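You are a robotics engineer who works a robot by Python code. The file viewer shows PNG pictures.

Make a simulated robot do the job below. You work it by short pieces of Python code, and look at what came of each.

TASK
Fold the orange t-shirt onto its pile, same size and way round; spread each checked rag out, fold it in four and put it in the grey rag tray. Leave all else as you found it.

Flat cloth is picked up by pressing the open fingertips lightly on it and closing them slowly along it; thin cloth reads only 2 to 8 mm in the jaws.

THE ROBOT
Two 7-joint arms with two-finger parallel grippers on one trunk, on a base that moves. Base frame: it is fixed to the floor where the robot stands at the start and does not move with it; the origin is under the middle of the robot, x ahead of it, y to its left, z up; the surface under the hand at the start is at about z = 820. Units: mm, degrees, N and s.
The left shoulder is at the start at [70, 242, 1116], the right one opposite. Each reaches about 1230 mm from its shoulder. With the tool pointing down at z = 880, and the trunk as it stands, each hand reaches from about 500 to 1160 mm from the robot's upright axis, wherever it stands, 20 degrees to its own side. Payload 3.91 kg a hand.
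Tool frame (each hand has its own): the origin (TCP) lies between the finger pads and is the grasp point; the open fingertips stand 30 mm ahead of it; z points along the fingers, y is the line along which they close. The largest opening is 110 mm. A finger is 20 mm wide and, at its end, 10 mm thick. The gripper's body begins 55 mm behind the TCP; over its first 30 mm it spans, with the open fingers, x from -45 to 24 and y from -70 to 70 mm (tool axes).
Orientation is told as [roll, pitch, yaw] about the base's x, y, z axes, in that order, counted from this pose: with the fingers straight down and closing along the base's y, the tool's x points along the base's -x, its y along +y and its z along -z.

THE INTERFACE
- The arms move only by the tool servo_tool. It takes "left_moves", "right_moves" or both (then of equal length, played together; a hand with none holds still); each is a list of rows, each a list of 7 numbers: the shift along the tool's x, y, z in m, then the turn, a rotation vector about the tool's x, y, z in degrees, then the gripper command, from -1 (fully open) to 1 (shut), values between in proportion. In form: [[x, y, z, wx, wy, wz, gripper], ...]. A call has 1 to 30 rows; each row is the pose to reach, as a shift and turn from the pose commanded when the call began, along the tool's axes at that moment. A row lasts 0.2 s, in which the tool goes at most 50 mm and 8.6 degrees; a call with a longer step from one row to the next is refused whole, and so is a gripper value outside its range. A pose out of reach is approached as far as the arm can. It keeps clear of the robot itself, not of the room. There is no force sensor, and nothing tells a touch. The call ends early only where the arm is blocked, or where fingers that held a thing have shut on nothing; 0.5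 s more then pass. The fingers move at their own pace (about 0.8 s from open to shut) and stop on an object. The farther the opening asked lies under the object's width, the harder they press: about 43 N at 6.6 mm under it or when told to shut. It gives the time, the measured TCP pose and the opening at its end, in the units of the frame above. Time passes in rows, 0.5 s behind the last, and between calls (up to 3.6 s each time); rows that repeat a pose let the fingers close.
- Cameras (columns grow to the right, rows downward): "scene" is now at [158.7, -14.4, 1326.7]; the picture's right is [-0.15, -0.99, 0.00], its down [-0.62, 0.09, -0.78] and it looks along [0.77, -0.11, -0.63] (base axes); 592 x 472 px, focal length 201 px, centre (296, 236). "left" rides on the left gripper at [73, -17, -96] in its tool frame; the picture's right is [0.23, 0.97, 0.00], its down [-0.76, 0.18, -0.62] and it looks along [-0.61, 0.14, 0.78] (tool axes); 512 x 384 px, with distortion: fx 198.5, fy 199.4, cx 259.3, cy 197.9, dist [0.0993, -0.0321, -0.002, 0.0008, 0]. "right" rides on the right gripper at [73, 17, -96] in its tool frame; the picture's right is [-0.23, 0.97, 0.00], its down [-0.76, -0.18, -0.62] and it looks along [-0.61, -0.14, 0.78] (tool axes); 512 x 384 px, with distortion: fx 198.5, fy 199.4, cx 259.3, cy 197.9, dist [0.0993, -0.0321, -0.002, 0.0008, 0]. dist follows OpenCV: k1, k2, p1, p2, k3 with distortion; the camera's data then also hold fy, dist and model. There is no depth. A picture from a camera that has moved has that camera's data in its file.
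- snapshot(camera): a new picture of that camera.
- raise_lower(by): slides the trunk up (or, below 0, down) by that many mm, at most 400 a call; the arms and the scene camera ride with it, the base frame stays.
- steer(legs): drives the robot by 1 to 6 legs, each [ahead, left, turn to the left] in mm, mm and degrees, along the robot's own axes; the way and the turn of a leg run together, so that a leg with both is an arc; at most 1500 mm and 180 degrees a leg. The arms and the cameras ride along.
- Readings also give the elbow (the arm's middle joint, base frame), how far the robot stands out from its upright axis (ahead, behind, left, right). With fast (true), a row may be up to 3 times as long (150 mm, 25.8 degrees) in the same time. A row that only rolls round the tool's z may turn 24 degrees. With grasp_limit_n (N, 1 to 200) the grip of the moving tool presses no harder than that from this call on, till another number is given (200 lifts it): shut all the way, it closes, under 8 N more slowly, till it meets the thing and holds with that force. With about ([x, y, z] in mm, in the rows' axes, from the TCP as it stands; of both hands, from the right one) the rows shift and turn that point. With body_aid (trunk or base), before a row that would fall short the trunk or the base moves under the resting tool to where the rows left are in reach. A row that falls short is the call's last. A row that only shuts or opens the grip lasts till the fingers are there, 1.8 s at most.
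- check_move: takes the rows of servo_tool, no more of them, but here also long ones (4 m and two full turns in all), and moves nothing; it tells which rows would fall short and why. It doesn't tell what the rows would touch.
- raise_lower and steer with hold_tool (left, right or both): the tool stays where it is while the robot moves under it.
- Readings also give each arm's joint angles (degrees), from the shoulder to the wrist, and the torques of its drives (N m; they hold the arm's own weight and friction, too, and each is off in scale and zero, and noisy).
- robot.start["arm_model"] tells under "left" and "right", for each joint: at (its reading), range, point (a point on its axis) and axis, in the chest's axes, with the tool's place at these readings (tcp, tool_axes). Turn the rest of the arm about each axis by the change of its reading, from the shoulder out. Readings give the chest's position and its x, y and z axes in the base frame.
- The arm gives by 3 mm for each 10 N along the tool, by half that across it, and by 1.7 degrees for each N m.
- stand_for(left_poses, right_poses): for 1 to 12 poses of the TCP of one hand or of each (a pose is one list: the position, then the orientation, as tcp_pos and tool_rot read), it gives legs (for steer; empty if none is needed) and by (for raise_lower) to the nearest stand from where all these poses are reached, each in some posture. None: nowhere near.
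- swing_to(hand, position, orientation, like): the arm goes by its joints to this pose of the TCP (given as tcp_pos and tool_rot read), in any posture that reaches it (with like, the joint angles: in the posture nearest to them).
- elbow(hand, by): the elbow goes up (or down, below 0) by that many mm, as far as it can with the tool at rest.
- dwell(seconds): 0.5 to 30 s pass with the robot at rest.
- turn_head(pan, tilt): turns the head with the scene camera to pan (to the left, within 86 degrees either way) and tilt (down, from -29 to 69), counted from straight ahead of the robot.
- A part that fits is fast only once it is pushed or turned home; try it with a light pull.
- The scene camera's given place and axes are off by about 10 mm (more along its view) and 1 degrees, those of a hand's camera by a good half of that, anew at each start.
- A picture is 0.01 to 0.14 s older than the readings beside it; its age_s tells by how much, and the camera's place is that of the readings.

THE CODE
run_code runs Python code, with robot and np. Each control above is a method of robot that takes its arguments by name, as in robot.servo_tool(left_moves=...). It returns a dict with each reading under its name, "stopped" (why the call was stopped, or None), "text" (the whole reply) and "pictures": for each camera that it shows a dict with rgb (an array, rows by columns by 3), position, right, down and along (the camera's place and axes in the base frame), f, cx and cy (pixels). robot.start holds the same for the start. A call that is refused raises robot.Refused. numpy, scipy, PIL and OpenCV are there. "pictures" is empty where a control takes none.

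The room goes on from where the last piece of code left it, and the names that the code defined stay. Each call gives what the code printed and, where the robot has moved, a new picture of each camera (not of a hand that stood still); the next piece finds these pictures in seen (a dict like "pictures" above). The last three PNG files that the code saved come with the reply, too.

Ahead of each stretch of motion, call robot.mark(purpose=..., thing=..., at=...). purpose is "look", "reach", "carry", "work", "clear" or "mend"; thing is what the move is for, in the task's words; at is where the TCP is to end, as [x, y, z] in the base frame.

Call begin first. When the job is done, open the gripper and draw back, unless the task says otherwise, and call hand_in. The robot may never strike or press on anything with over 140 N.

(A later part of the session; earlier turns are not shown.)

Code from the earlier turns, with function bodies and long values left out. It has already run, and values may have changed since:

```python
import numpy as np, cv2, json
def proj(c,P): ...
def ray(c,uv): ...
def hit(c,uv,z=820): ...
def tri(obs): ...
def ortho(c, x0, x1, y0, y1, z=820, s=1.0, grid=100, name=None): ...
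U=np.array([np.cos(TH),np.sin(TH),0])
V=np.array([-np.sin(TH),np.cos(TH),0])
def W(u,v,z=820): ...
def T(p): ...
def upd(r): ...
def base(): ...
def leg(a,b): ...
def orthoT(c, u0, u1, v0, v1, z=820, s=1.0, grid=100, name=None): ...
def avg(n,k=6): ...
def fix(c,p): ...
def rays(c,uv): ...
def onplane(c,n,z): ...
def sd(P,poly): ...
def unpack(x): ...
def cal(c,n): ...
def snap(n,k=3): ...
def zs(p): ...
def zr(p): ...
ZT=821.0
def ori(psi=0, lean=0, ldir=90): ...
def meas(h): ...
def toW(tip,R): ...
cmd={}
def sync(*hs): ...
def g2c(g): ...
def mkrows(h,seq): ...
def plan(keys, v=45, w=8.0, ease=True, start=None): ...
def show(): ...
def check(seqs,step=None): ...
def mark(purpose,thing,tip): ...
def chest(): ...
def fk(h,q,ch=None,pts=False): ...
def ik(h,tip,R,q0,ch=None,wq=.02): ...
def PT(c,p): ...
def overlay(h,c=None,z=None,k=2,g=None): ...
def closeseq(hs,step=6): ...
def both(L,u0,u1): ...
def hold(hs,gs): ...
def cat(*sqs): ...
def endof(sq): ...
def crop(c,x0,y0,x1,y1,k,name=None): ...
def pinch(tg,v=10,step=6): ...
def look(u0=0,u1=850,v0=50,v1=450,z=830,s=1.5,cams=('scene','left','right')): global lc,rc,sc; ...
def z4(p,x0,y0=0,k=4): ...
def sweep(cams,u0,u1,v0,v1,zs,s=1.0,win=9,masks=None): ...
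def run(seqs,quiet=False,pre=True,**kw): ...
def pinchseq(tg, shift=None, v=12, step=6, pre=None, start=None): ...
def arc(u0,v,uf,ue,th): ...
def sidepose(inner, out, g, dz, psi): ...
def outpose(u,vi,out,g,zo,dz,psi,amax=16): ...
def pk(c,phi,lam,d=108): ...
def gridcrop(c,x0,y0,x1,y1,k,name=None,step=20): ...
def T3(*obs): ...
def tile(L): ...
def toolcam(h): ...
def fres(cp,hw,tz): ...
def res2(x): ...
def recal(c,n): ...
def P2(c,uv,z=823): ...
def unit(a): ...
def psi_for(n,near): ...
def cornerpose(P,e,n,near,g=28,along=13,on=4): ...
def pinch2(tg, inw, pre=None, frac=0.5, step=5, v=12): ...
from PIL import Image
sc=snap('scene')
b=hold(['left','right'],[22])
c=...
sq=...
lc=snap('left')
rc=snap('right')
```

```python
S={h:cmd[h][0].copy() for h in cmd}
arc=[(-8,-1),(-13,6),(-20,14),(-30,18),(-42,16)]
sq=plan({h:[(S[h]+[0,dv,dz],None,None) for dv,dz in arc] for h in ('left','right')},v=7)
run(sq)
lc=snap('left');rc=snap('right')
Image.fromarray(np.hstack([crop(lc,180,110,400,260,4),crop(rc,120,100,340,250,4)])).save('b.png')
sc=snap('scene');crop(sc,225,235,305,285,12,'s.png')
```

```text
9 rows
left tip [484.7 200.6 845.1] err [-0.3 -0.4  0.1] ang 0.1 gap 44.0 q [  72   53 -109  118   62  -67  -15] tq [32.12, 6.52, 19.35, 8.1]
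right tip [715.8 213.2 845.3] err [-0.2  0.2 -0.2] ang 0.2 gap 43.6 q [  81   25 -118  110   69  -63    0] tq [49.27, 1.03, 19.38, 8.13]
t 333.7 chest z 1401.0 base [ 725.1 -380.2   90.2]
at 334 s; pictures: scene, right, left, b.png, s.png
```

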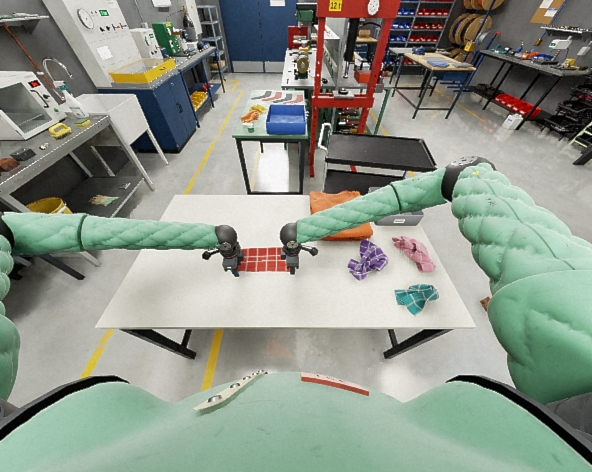

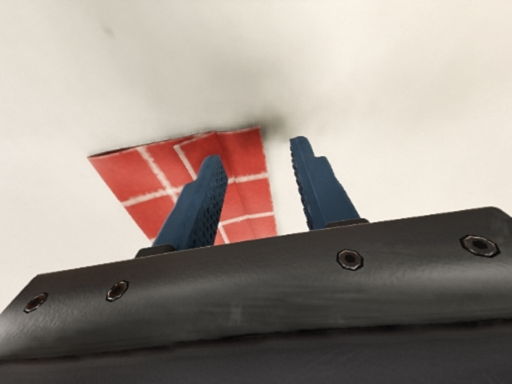

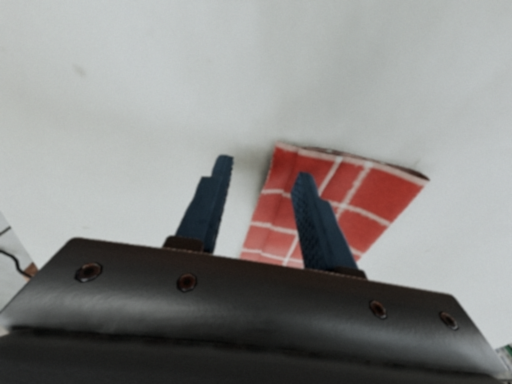

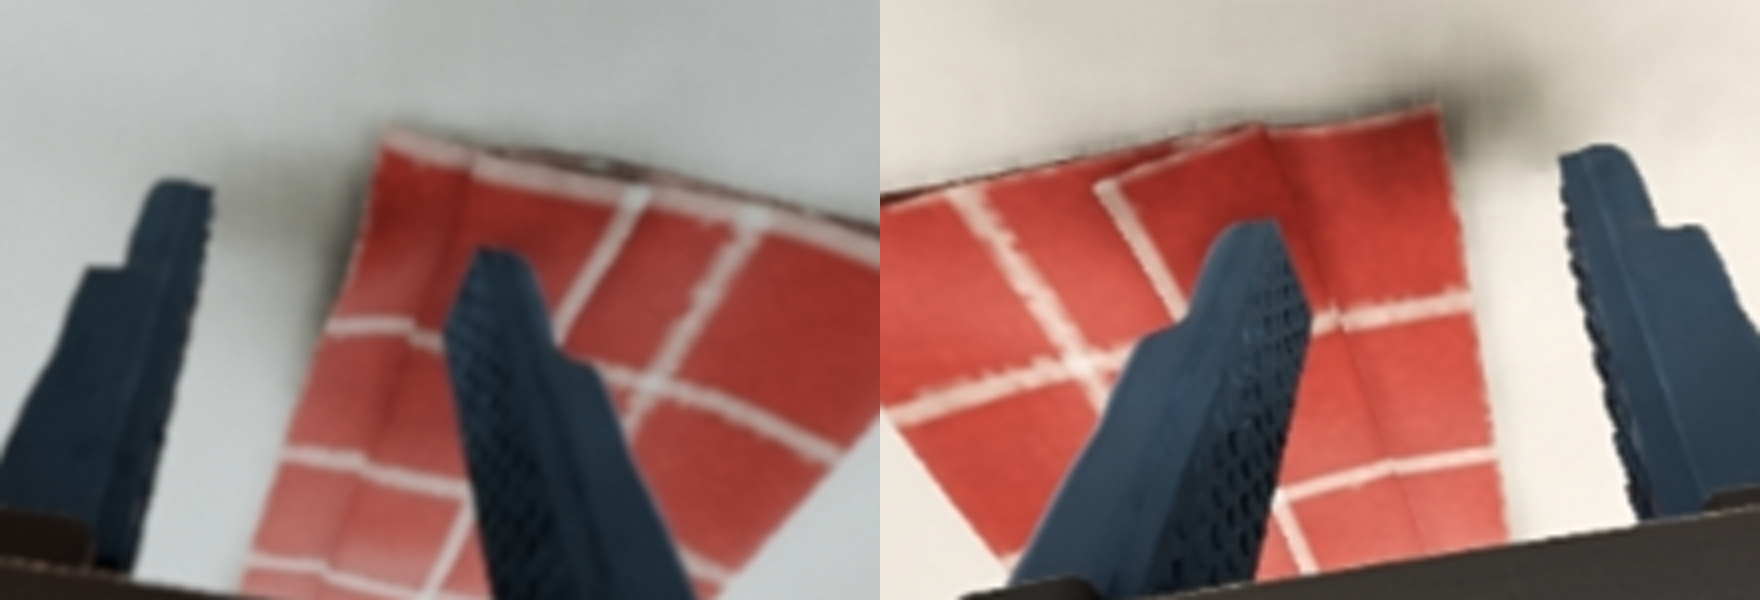

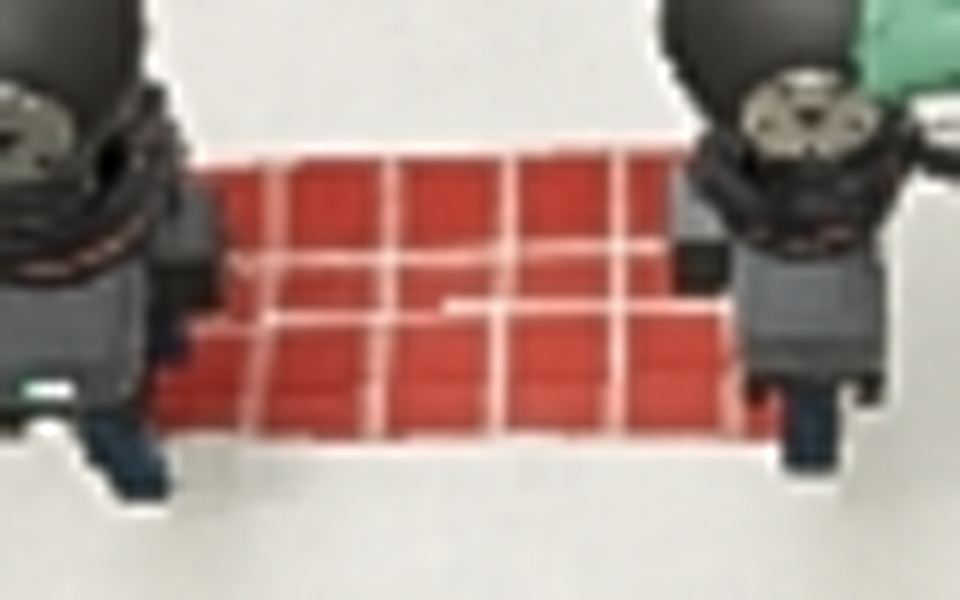

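```python
def shifted(c,d):
    c2=dict(c);c2['position']=np.array(c['position'])+d[0]*U+d[1]*V+np.array([0,0,d[2]]);return c2
lp=shifted(lc,(-.1,41.8,-16.5));rp=shifted(rc,(.2,41.8,-15.9))
for nm,a,b in (('strip',(563,212),(650,185)),('crease',(310,160),(473,160)),('bottom',(180,114),(387,126)),('2nd line',(740,250),(768,208))):
    print('L',nm,T3((lp,z4(a,180,110,5)),(lc,z4(b,180,110,4))))
for nm,a,b in (('strip',(340,238),(213,186)),('crease',(578,147),(382,125)),('bottom',(848,111),(558,102)),('2nd line',(150,252),(82,191))):
    print('R',nm,T3((rp,z4(a,160,100,5)),(rc,z4(b,120,100,4))))
```

```text
L strip (array([465.3, 256.7, 825.1]), array([0.1, 0.1]))
L crease (array([468.9, 223.1, 824.5]), array([0.7, 0.7]))
L bottom (array([468.3, 206. , 822.7]), array([0.3, 0.3]))
L 2nd line (array([465.8, 284.1, 819.8]), array([0.4, 0.4]))
R strip (array([728.4, 270.7, 827.9]), array([0., 0.]))
R crease (array([732.3, 239.6, 822.1]), array([0.1, 0.1]))
R bottom (array([732. , 208. , 825.5]), array([0., 0.]))
R 2nd line (array([728.8, 297. , 823. ]), array([0.3, 0.3]))
at 334 s; pictures: none, as the robot has not moved
```

```python
S={'left':np.array([482,263-38,823.4]),'right':np.array([718,277-38,824.0])}
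mark('mend','red checked rag: turned-back edge',S['left'])
a=plan({h:[(S[h]+[0,0,14],None,76),(S[h],None,76)] for h in S},v=[14,7])
arc=[(-10,0),(-16,6),(-23,13),(-33,17),(-42,17)]
b=plan({h:[(S[h]+[0,dv,dz],None,None) for dv,dz in arc] for h in S},v=6,start=endof(a))
run(cat(a,b))
lc=snap('left');rc=snap('right')
Image.fromarray(np.hstack([crop(lc,200,110,440,270,4),crop(rc,80,100,320,260,4)])).save('b.png')
sc=snap('scene');crop(sc,225,235,305,285,12,'s.png')
```

```text
16 rows
left tip [481.  183.3 840.1] err [-1.   0.3 -0.3] ang 0.2 gap 76.4 q [  71   54 -109  120   61  -66  -14] tq [30.8, 7.53, 19.77, 8.79]
right tip [718.1 197.2 840.8] err [ 0.1  0.2 -0.2] ang 0.1 gap 75.6 q [  80   25 -119  112   67  -64    2] tq [48.69, 0.92, 19.15, 8.52]
t 337.2 chest z 1401.5 base [ 725.1 -380.2   90.2]
at 337 s; pictures: scene, right, left, b.png, s.png
```

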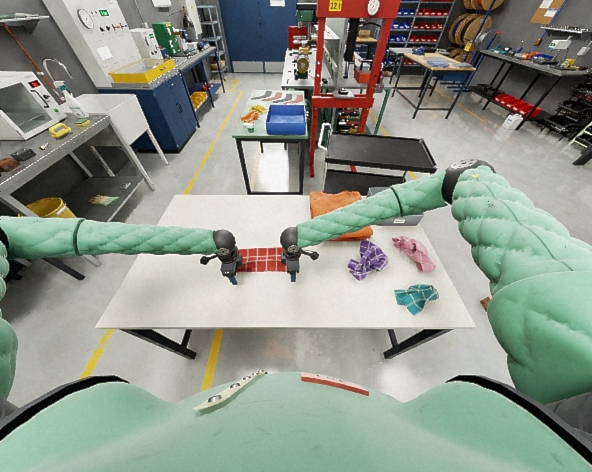

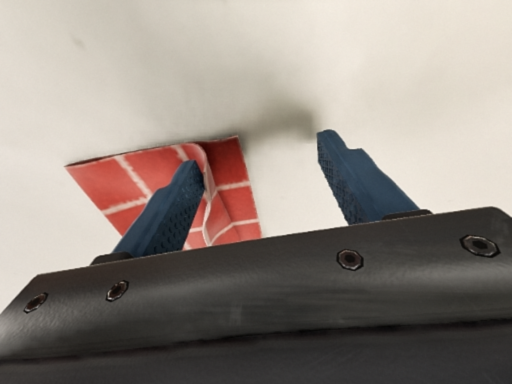

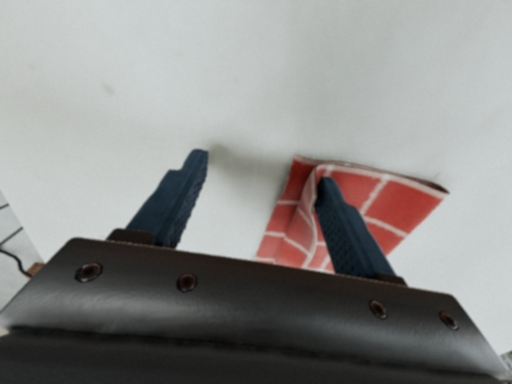

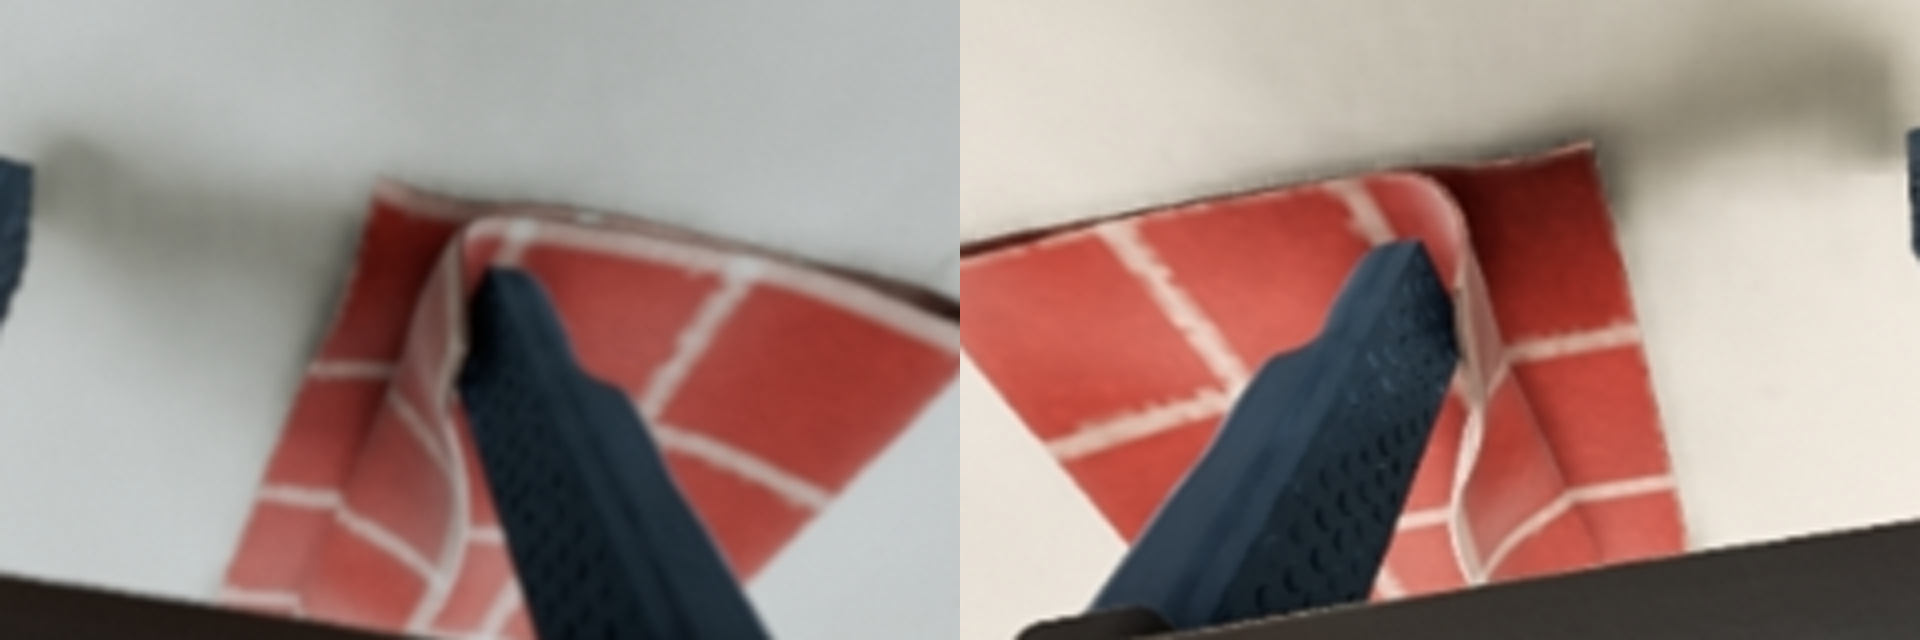

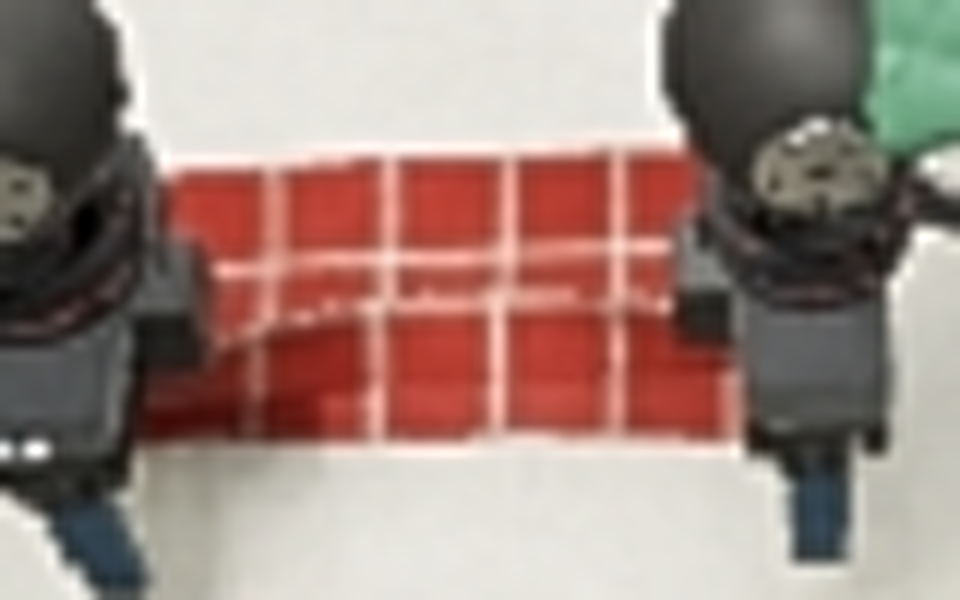

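```python
S={h:cmd[h][0].copy() for h in cmd}
sq=plan({'left':[(S['left']+[6,-9,-4],None,None),(S['left']+[14,-17,-15],None,None)],'right':[(S['right']+[-6,-9,-4],None,None),(S['right']+[-14,-17,-15.5],None,None)]},v=7)
run(sq)
lc=snap('left');rc=snap('right')
Image.fromarray(np.hstack([crop(lc,240,110,480,270,4),crop(rc,40,100,280,260,4)])).save('b.png')
sc=snap('scene');crop(sc,225,235,305,285,12,'s.png')
```

```text
6 rows
left tip [495.3 166.2 825.4] err [-0.7  0.2  0. ] ang 0.2 gap 76.4 q [  69   53 -110  120   58  -66  -11] tq [30.81, 7.56, 18.48, 9.06]
right tip [703.7 179.8 825.6] err [-0.3 -0.2  0.1] ang 0.1 gap 75.6 q [  79   23 -119  111   66  -64    4] tq [48.61, 1.47, 19.07, 9.33]
t 338.8 chest z 1401.5 base [ 725.1 -380.2   90.2]
at 339 s; pictures: scene, right, left, b.png, s.png
```

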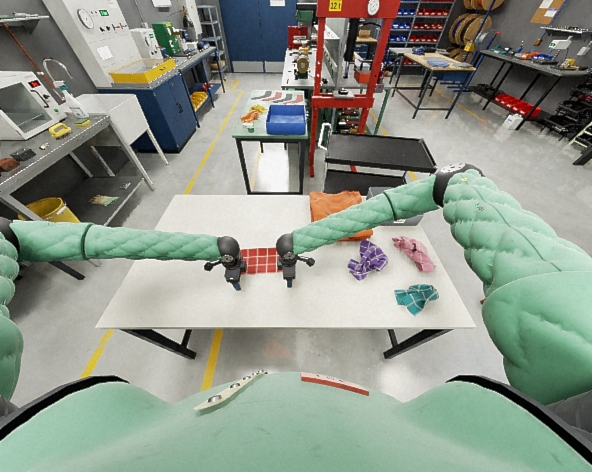

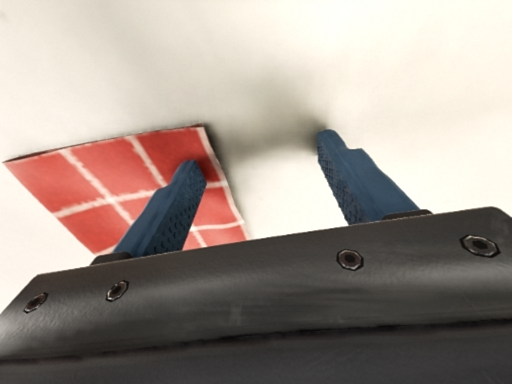

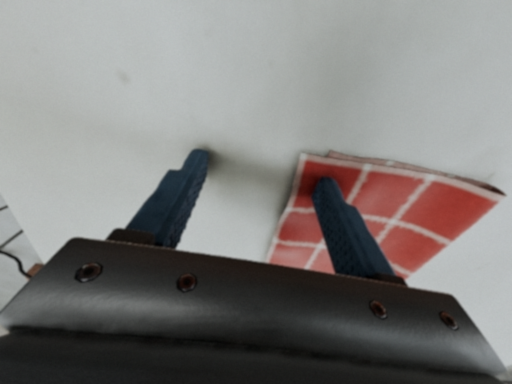

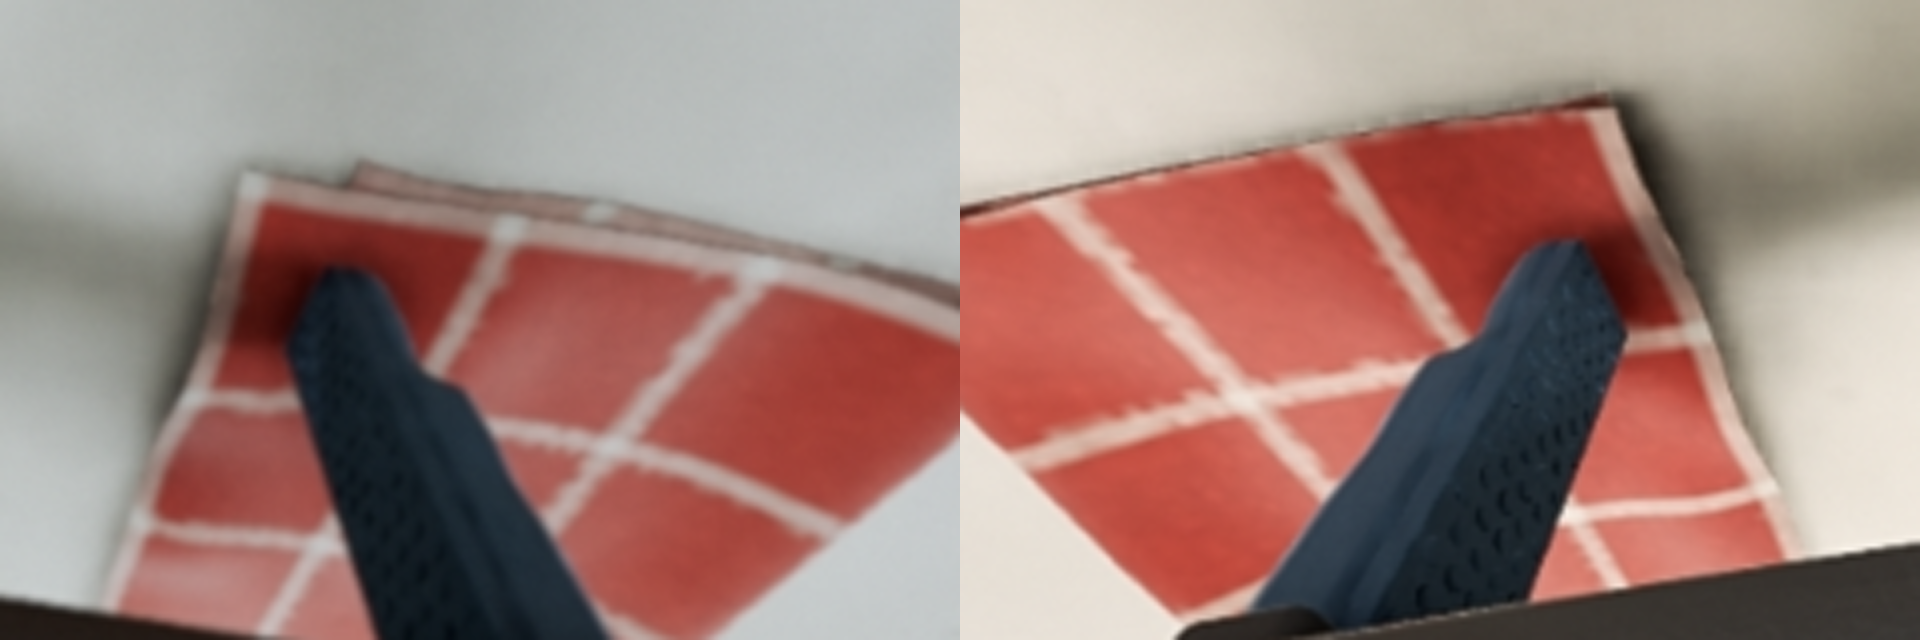

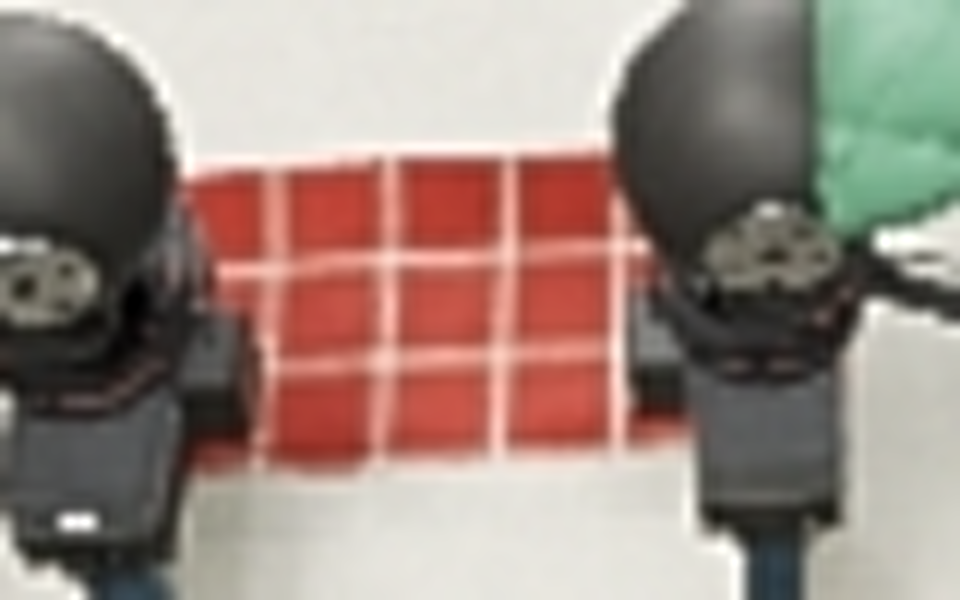

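```python
def chk(h,pts):
    for t,R in pts:
        r=robot.check_move(**{h+'_moves':mkrows(h,[((np.array(cmd[h][0])+[0,0,200]),cmd[h][1],20),(np.array(t,float),R,20)])})
        print(t,r['text'][:260])
chk('right',[((1320,600,850),ori(0)),((1290,600,1030),ori(0)),((1260,650,850),ori(90)),((1260,600,1030),ori(90)),((1375,250,821),ori(0)),((1220,405,821),ori(0)),((1140,100,821),ori(0)),((598,265,821),ori(0))])
```

```text
(1320, 600, 850) every row is in reach
(1290, 600, 1030) every row is in reach
(1260, 650, 850) right hand would fall short: row 2 (row 2: the arm is stretched; short by 15.0 mm and 0.0 degrees; the last pose is in reach with the trunk moved by -50.0 mm; with body_aid the robot looks for a place from which the rows are in reach)
(1260, 600, 1030) every row is in reach
(1375, 250, 821) every row is in reach
(1220, 405, 821) every row is in reach
(1140, 100, 821) every row is in reach
(598, 265, 821) every row is in reach
at 339 s; pictures: scene
```

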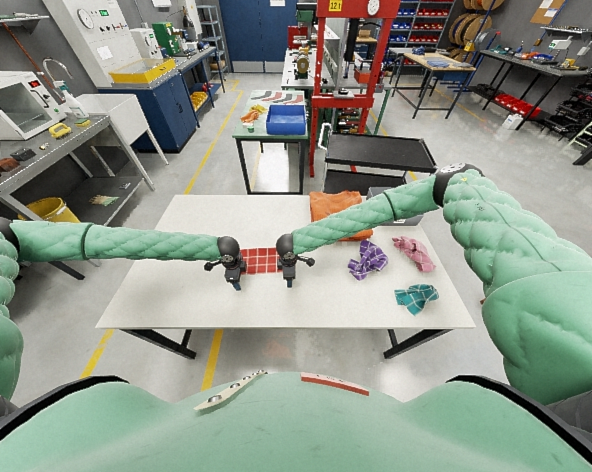

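```python
mark('reach','red checked rag: middle line',(597,266,870))
sq=plan({'left':[(cmd['left'][0]+[0,0,30],None,None),((430,215,925),ori(-90),60),((330,280,1000),ori(-90),44)],'right':[(cmd['right'][0]+[0,0,30],None,None),((660,215,890),ori(52),62),((597,266,872),ori(2),62)]},v=[25,45,45],w=8.4)
run(sq)
look(420,780,150,400,z=823,s=1.8,cams=('scene','right'))
```

```text
14 rows
left tip [329.2 279.7 999.9] err [-0.8 -0.3 -0.1] ang 0.2 gap 44.4 q [  85   67 -104  115   80  -74  -41] tq [29.45, 2.73, 22.19, 4.8]
right tip [597.2 265.9 872.2] err [ 0.2 -0.1  0.2] ang 0.2 gap 61.6 q [  73   16 -103   98   70  -75   85] tq [52.37, -0.59, 21.22, 8.85]
t 342.3 chest z 1401.2 base [ 725.1 -380.2   90.2]
at 342 s; pictures: scene, right, left, a.png
```

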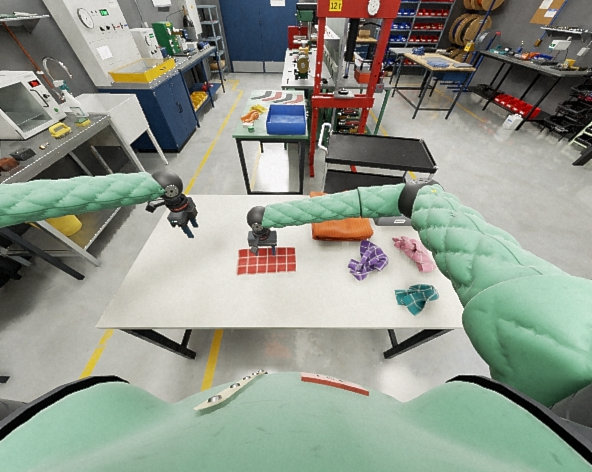

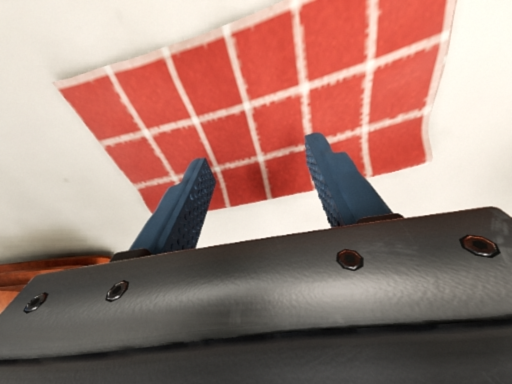

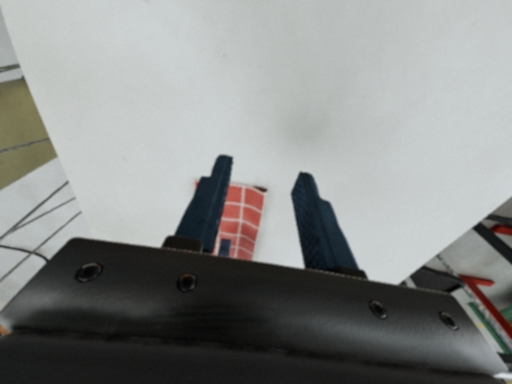

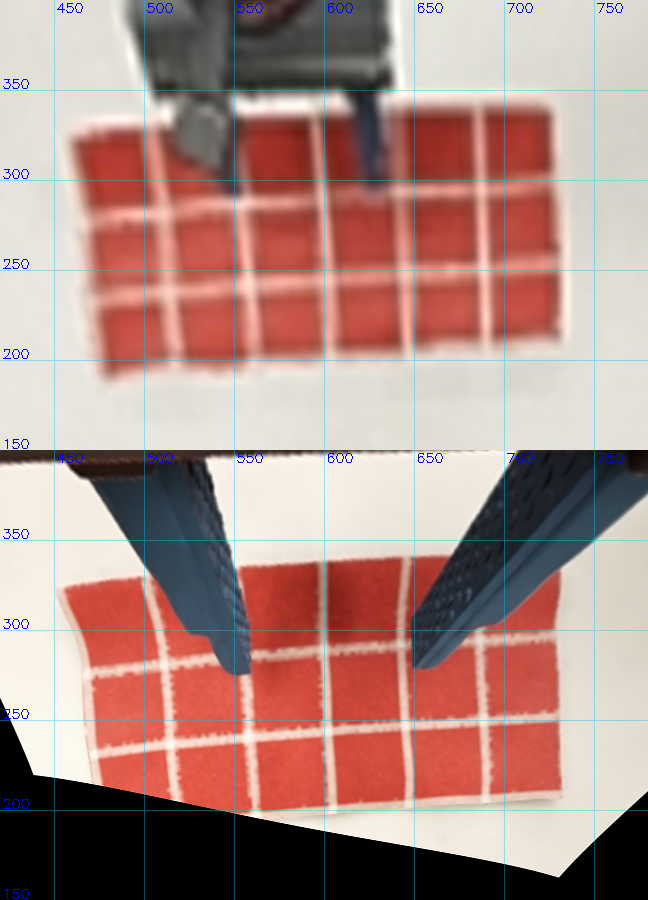

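```python
tg={'right':(np.array([600,270,ZT-1.8]),ori(2),62)}
mark('work','red checked rag: second fold',tg['right'][0])
run(pinch2(tg,{'right':np.zeros(3)},pre=16,step=6))
look(420,780,150,400,z=823,s=1.8,cams=('scene','right'))
```

```text
16 rows
left tip [329.2 279.7 999.8] err [-0.8 -0.3 -0.2] ang 0.2 gap 44.4 q [  85   67 -104  115   80  -74  -41] tq [30.42, 3.68, 21.85, 4.8]
right tip [600.2 270.4 821.3] err [0.2 0.4 2.1] ang 0.3 gap 10.0 q [  70   15 -105   94   68  -72   84] tq [47.65, -1.32, 17.95, 9.05]
t 346.3 chest z 1401.5 base [ 725.1 -380.2   90.2]
at 346 s; pictures: scene, right, a.png
```

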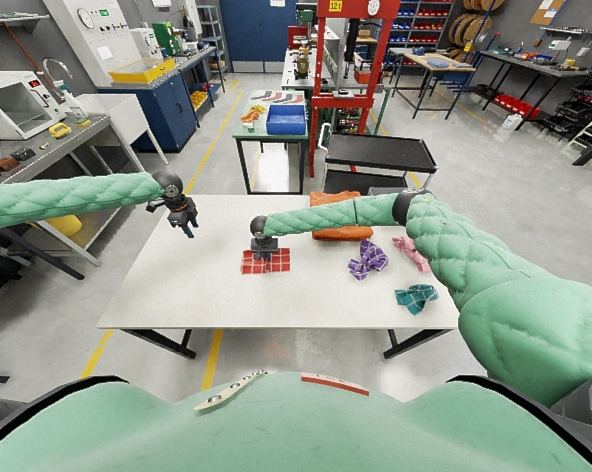

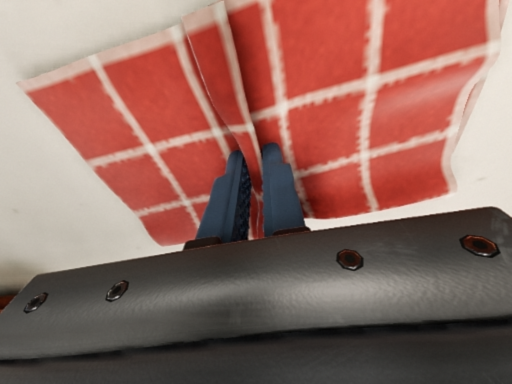

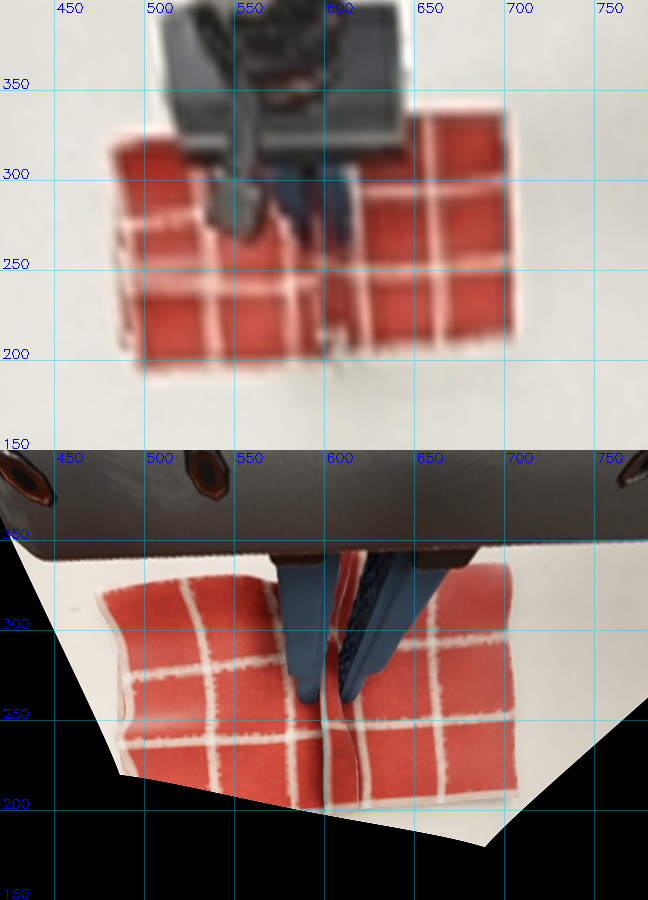

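```python
crop(rc,130,0,370,260,4,'b.png')
mark('carry','red checked rag: to the grey rag tray',(1290,600,860))
run(plan({'right':[((602,272,900),None,None),((640,295,985),ori(1),None)]},v=[25,32]))
sc=snap('scene');lc=snap('left');rc=snap('right')
Image.fromarray(np.hstack([crop(sc,235,200,315,280,10),crop(lc,170,170,330,330,5)])).save('s.png')
```

```text
8 rows
left tip [329.5 280.  999.7] err [-0.5  0.  -0.3] ang 0.2 gap 44.4 q [  85   67 -104  115   80  -74  -41] tq [30.57, 3.15, 22.09, 4.41]
right tip [639.8 295.3 985. ] err [-0.2  0.3  0. ] ang 0.2 gap 3.6 q [ 80  22 -99 104  78 -80  84] tq [53.18, 0.76, 22.36, 7.16]
t 348.4 chest z 1401.0 base [ 725.1 -380.3   90.2]
at 349 s; pictures: scene, right, b.png, s.png
```

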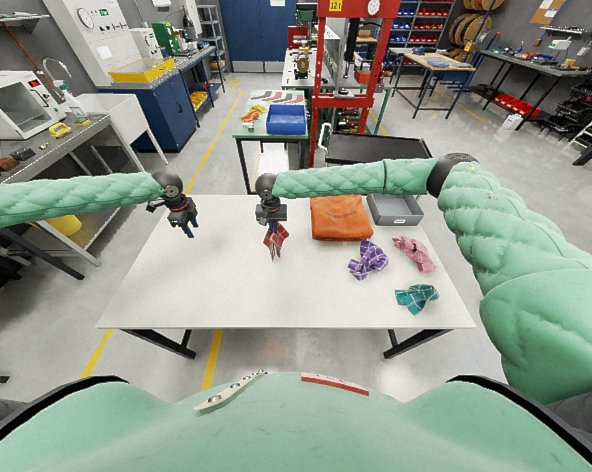

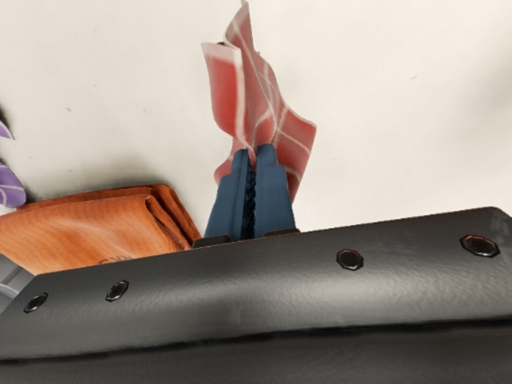

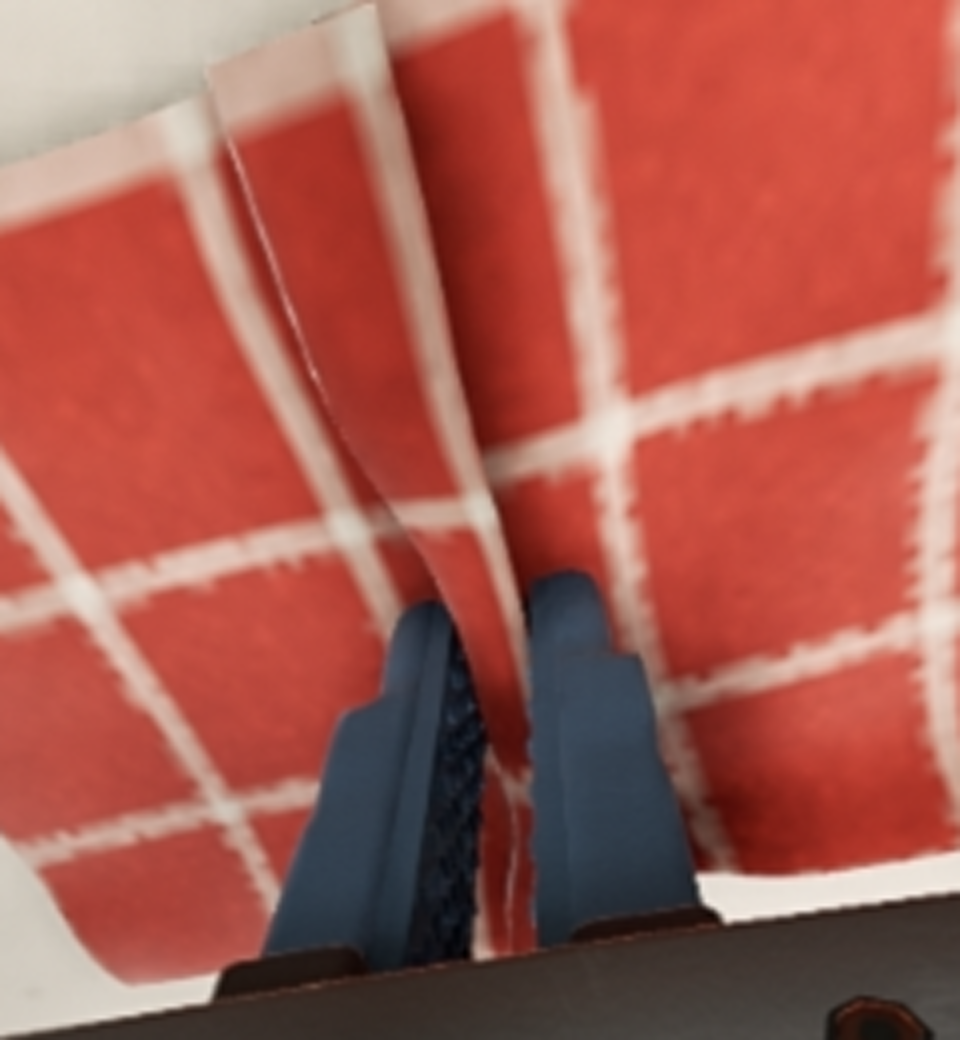

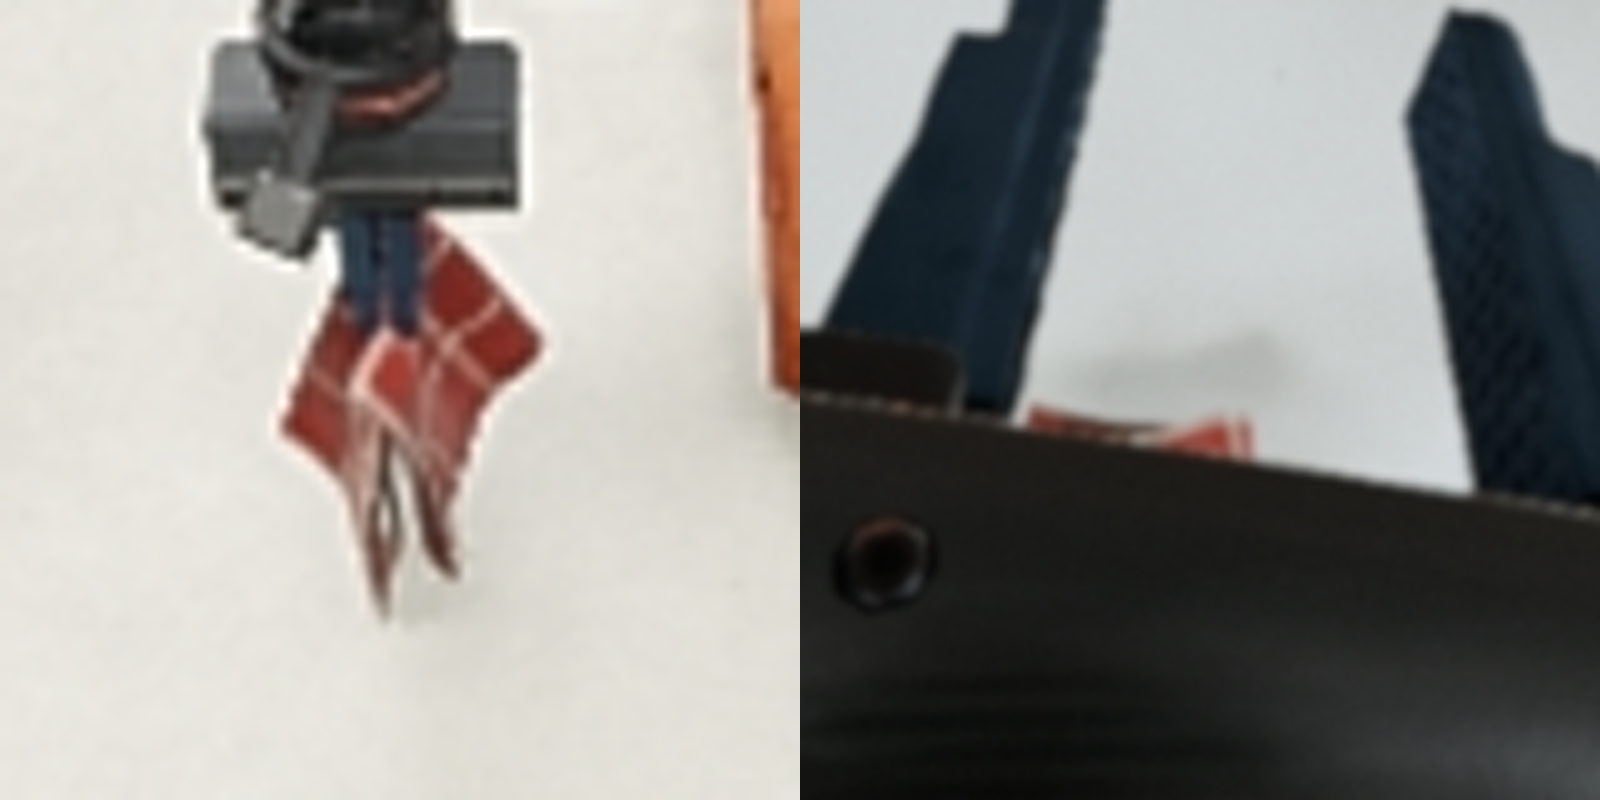

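```python
run(plan({'right':[((850,440,1035),ori(0),None),((1060,585,1035),ori(0),None),((1115,599,1012),ori(0),None)]},v=[46,46,35]))
sc=snap('scene');rc=snap('right')
Image.fromarray(np.hstack([orthoT(c,1080,1420,440,760,z=903,s=2.2,grid=50) for c in (sc,rc)])).save('a.png')
```

```text
15 rows
left tip [330.2 280.3 999.9] err [ 0.2  0.3 -0.1] ang 0.2 gap 44.4 q [  85   68 -104  115   80  -74  -41] tq [29.5, 3.98, 22.47, 4.88]
right tip [1115.7  599.8 1010.6] err [ 0.7  0.8 -1.4] ang 0.2 gap 3.6 q [ 83  40 -95  64  89 -78  24] tq [59.87, 4.17, 20.18, 3.99]
t 352.7 chest z 1399.3 base [ 725.1 -380.3   90.2]
at 354 s; pictures: scene, right, a.png
```

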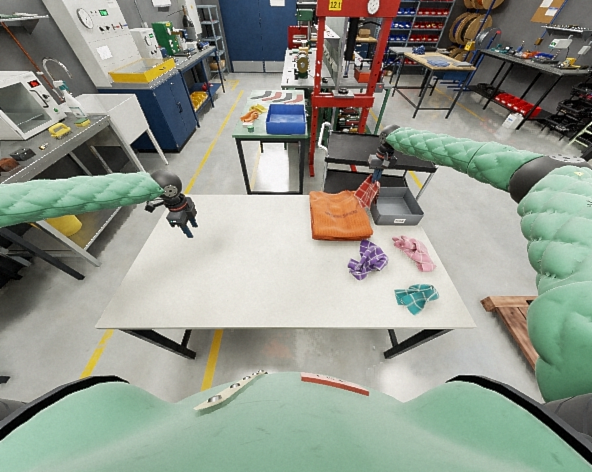

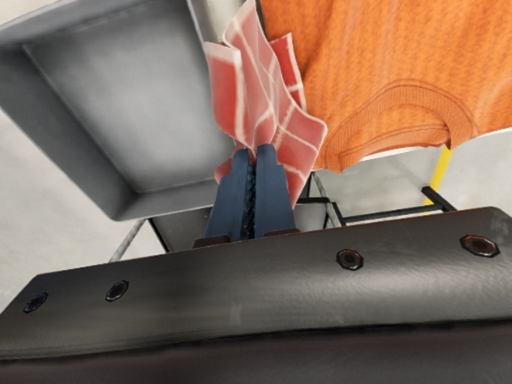

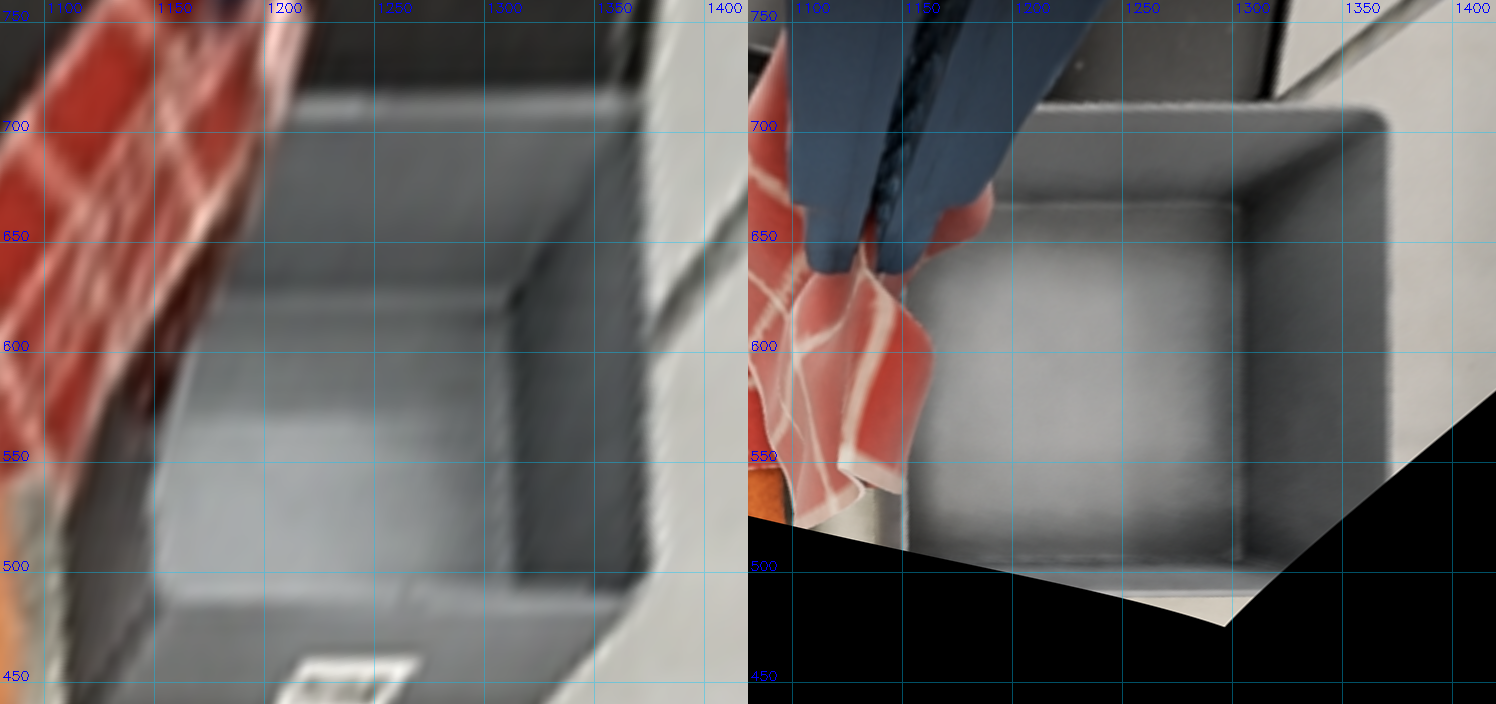

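```python
run(plan({'right':[((1168,601,962),ori(0,4,180),None),((1215,601,925),ori(0,9,180),None),((1262,601,886),ori(0,12,180),None),((1290,601,862),ori(0,12,180),None)]},v=22))
sc=snap('scene');rc=snap('right')
crop(sc,355,170,435,240,10,'s.png')
```

```text
12 rows
left tip [ 330.6  279.9 1000.3] err [ 0.6 -0.1  0.3] ang 0.2 gap 44.4 q [  85   68 -104  115   80  -74  -41] tq [29.66, 3.6, 21.95, 3.66]
right tip [1291.   600.6  860.9] err [ 1.  -0.4 -1.1] ang 0.2 gap 3.6 q [ 69  36 -85  31 100 -73 -10] tq [58.79, 9.57, 12.92, 3.77]
t 356.4 chest z 1400.9 base [ 725.1 -380.2   90.2]
at 356 s; pictures: scene, right, s.png
```

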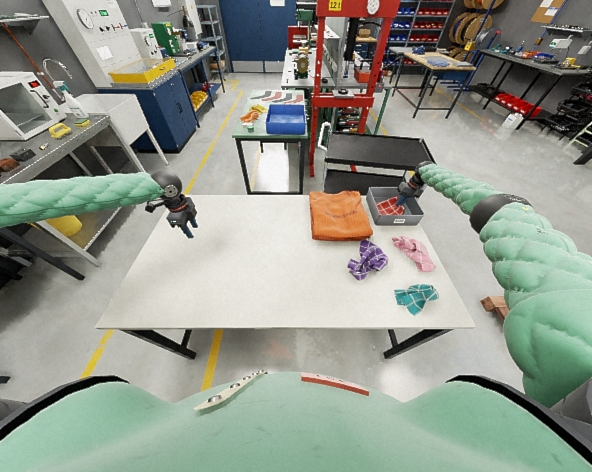

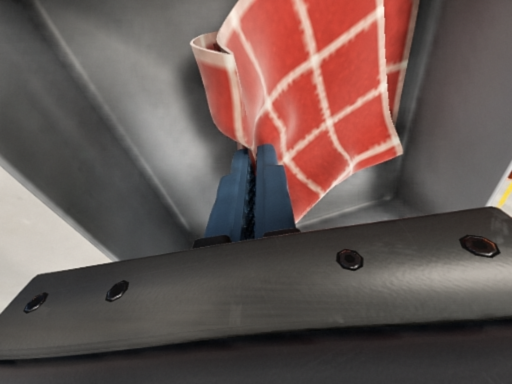

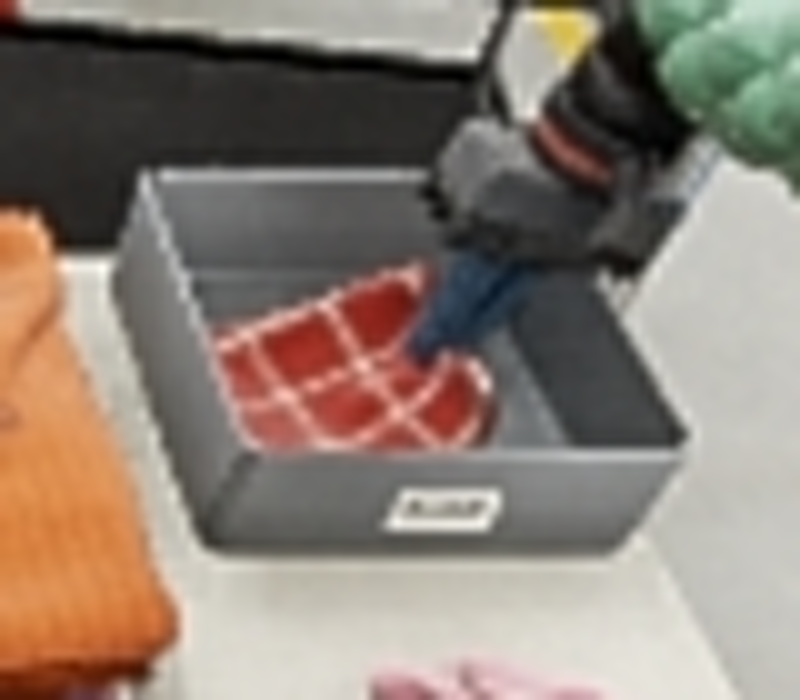

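```python
a=plan({'right':[((1304,603,847),ori(0,10,180),None)]},v=12)
b={'right':[(endof(a)['right'][0],endof(a)['right'][1],20)]}
c=plan({'right':[((1320,603,841),ori(0,2,180),20),((1322,603,838),ori(0),20),((1316,603,870),None,20),((1275,600,960),None,30)]},v=[10,8,25,35],start=endof(cat(a,b)))
run(a,quiet=True)
mark('clear','red checked rag',(1275,600,960))
run(cat(b,c))
sc=snap('scene');rc=snap('right')
Image.fromarray(np.hstack([orthoT(c,1130,1400,470,730,z=828,s=2.6,grid=50) for c in (sc,rc)])).save('a.png')
```

```text
9 rows
left tip [ 330.9  280.2 1000.2] err [0.9 0.2 0.2] ang 0.2 gap 44.4 q [  85   68 -104  115   80  -74  -41] tq [30.04, 3.19, 22.01, 4.73]
right tip [1275.   600.5  959. ] err [-0.   0.5 -1. ] ang 0.2 gap 29.6 q [ 79  43 -95  50  92 -75   8] tq [57.21, 6.74, 17.48, 3.04]
t 360.7 chest z 1400.5 base [ 725.1 -380.3   90.2]
at 361 s; pictures: scene, right, a.png
```

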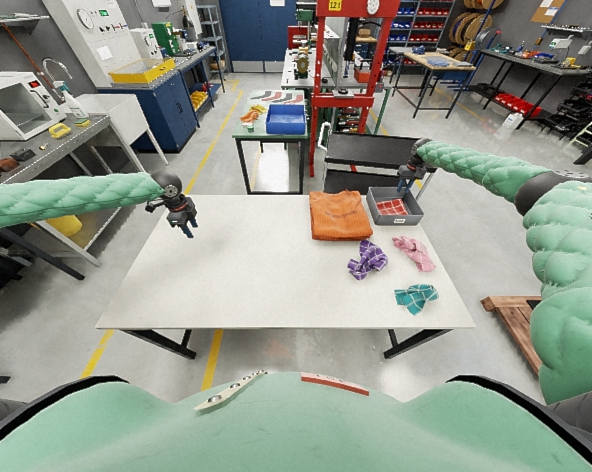

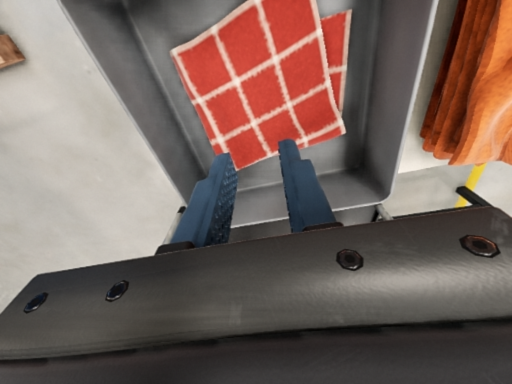

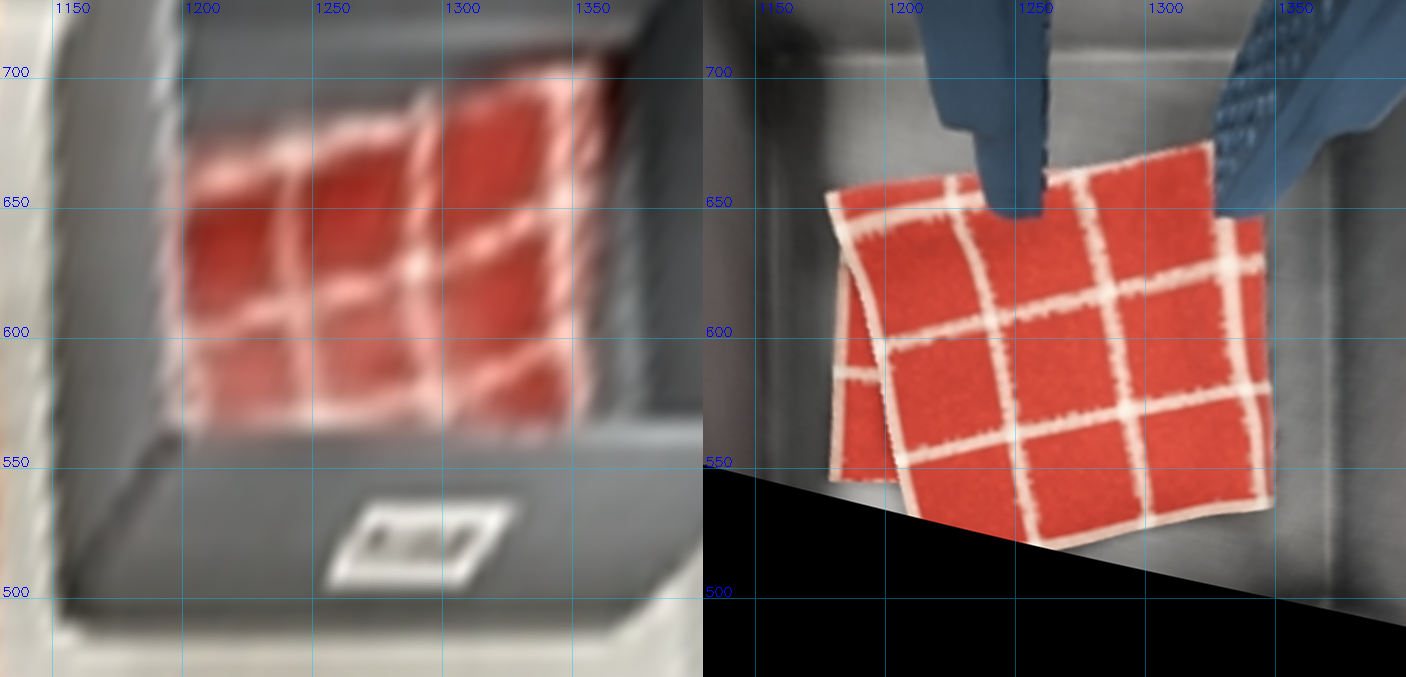

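```python
rc_tray1=rc;sc_tray1=sc
Image.fromarray(np.hstack([crop(sc,368,188,418,228,18),crop(rc,160,0,380,180,4)])).save('b.png')
```

```text
at 361 s; pictures: b.png
```

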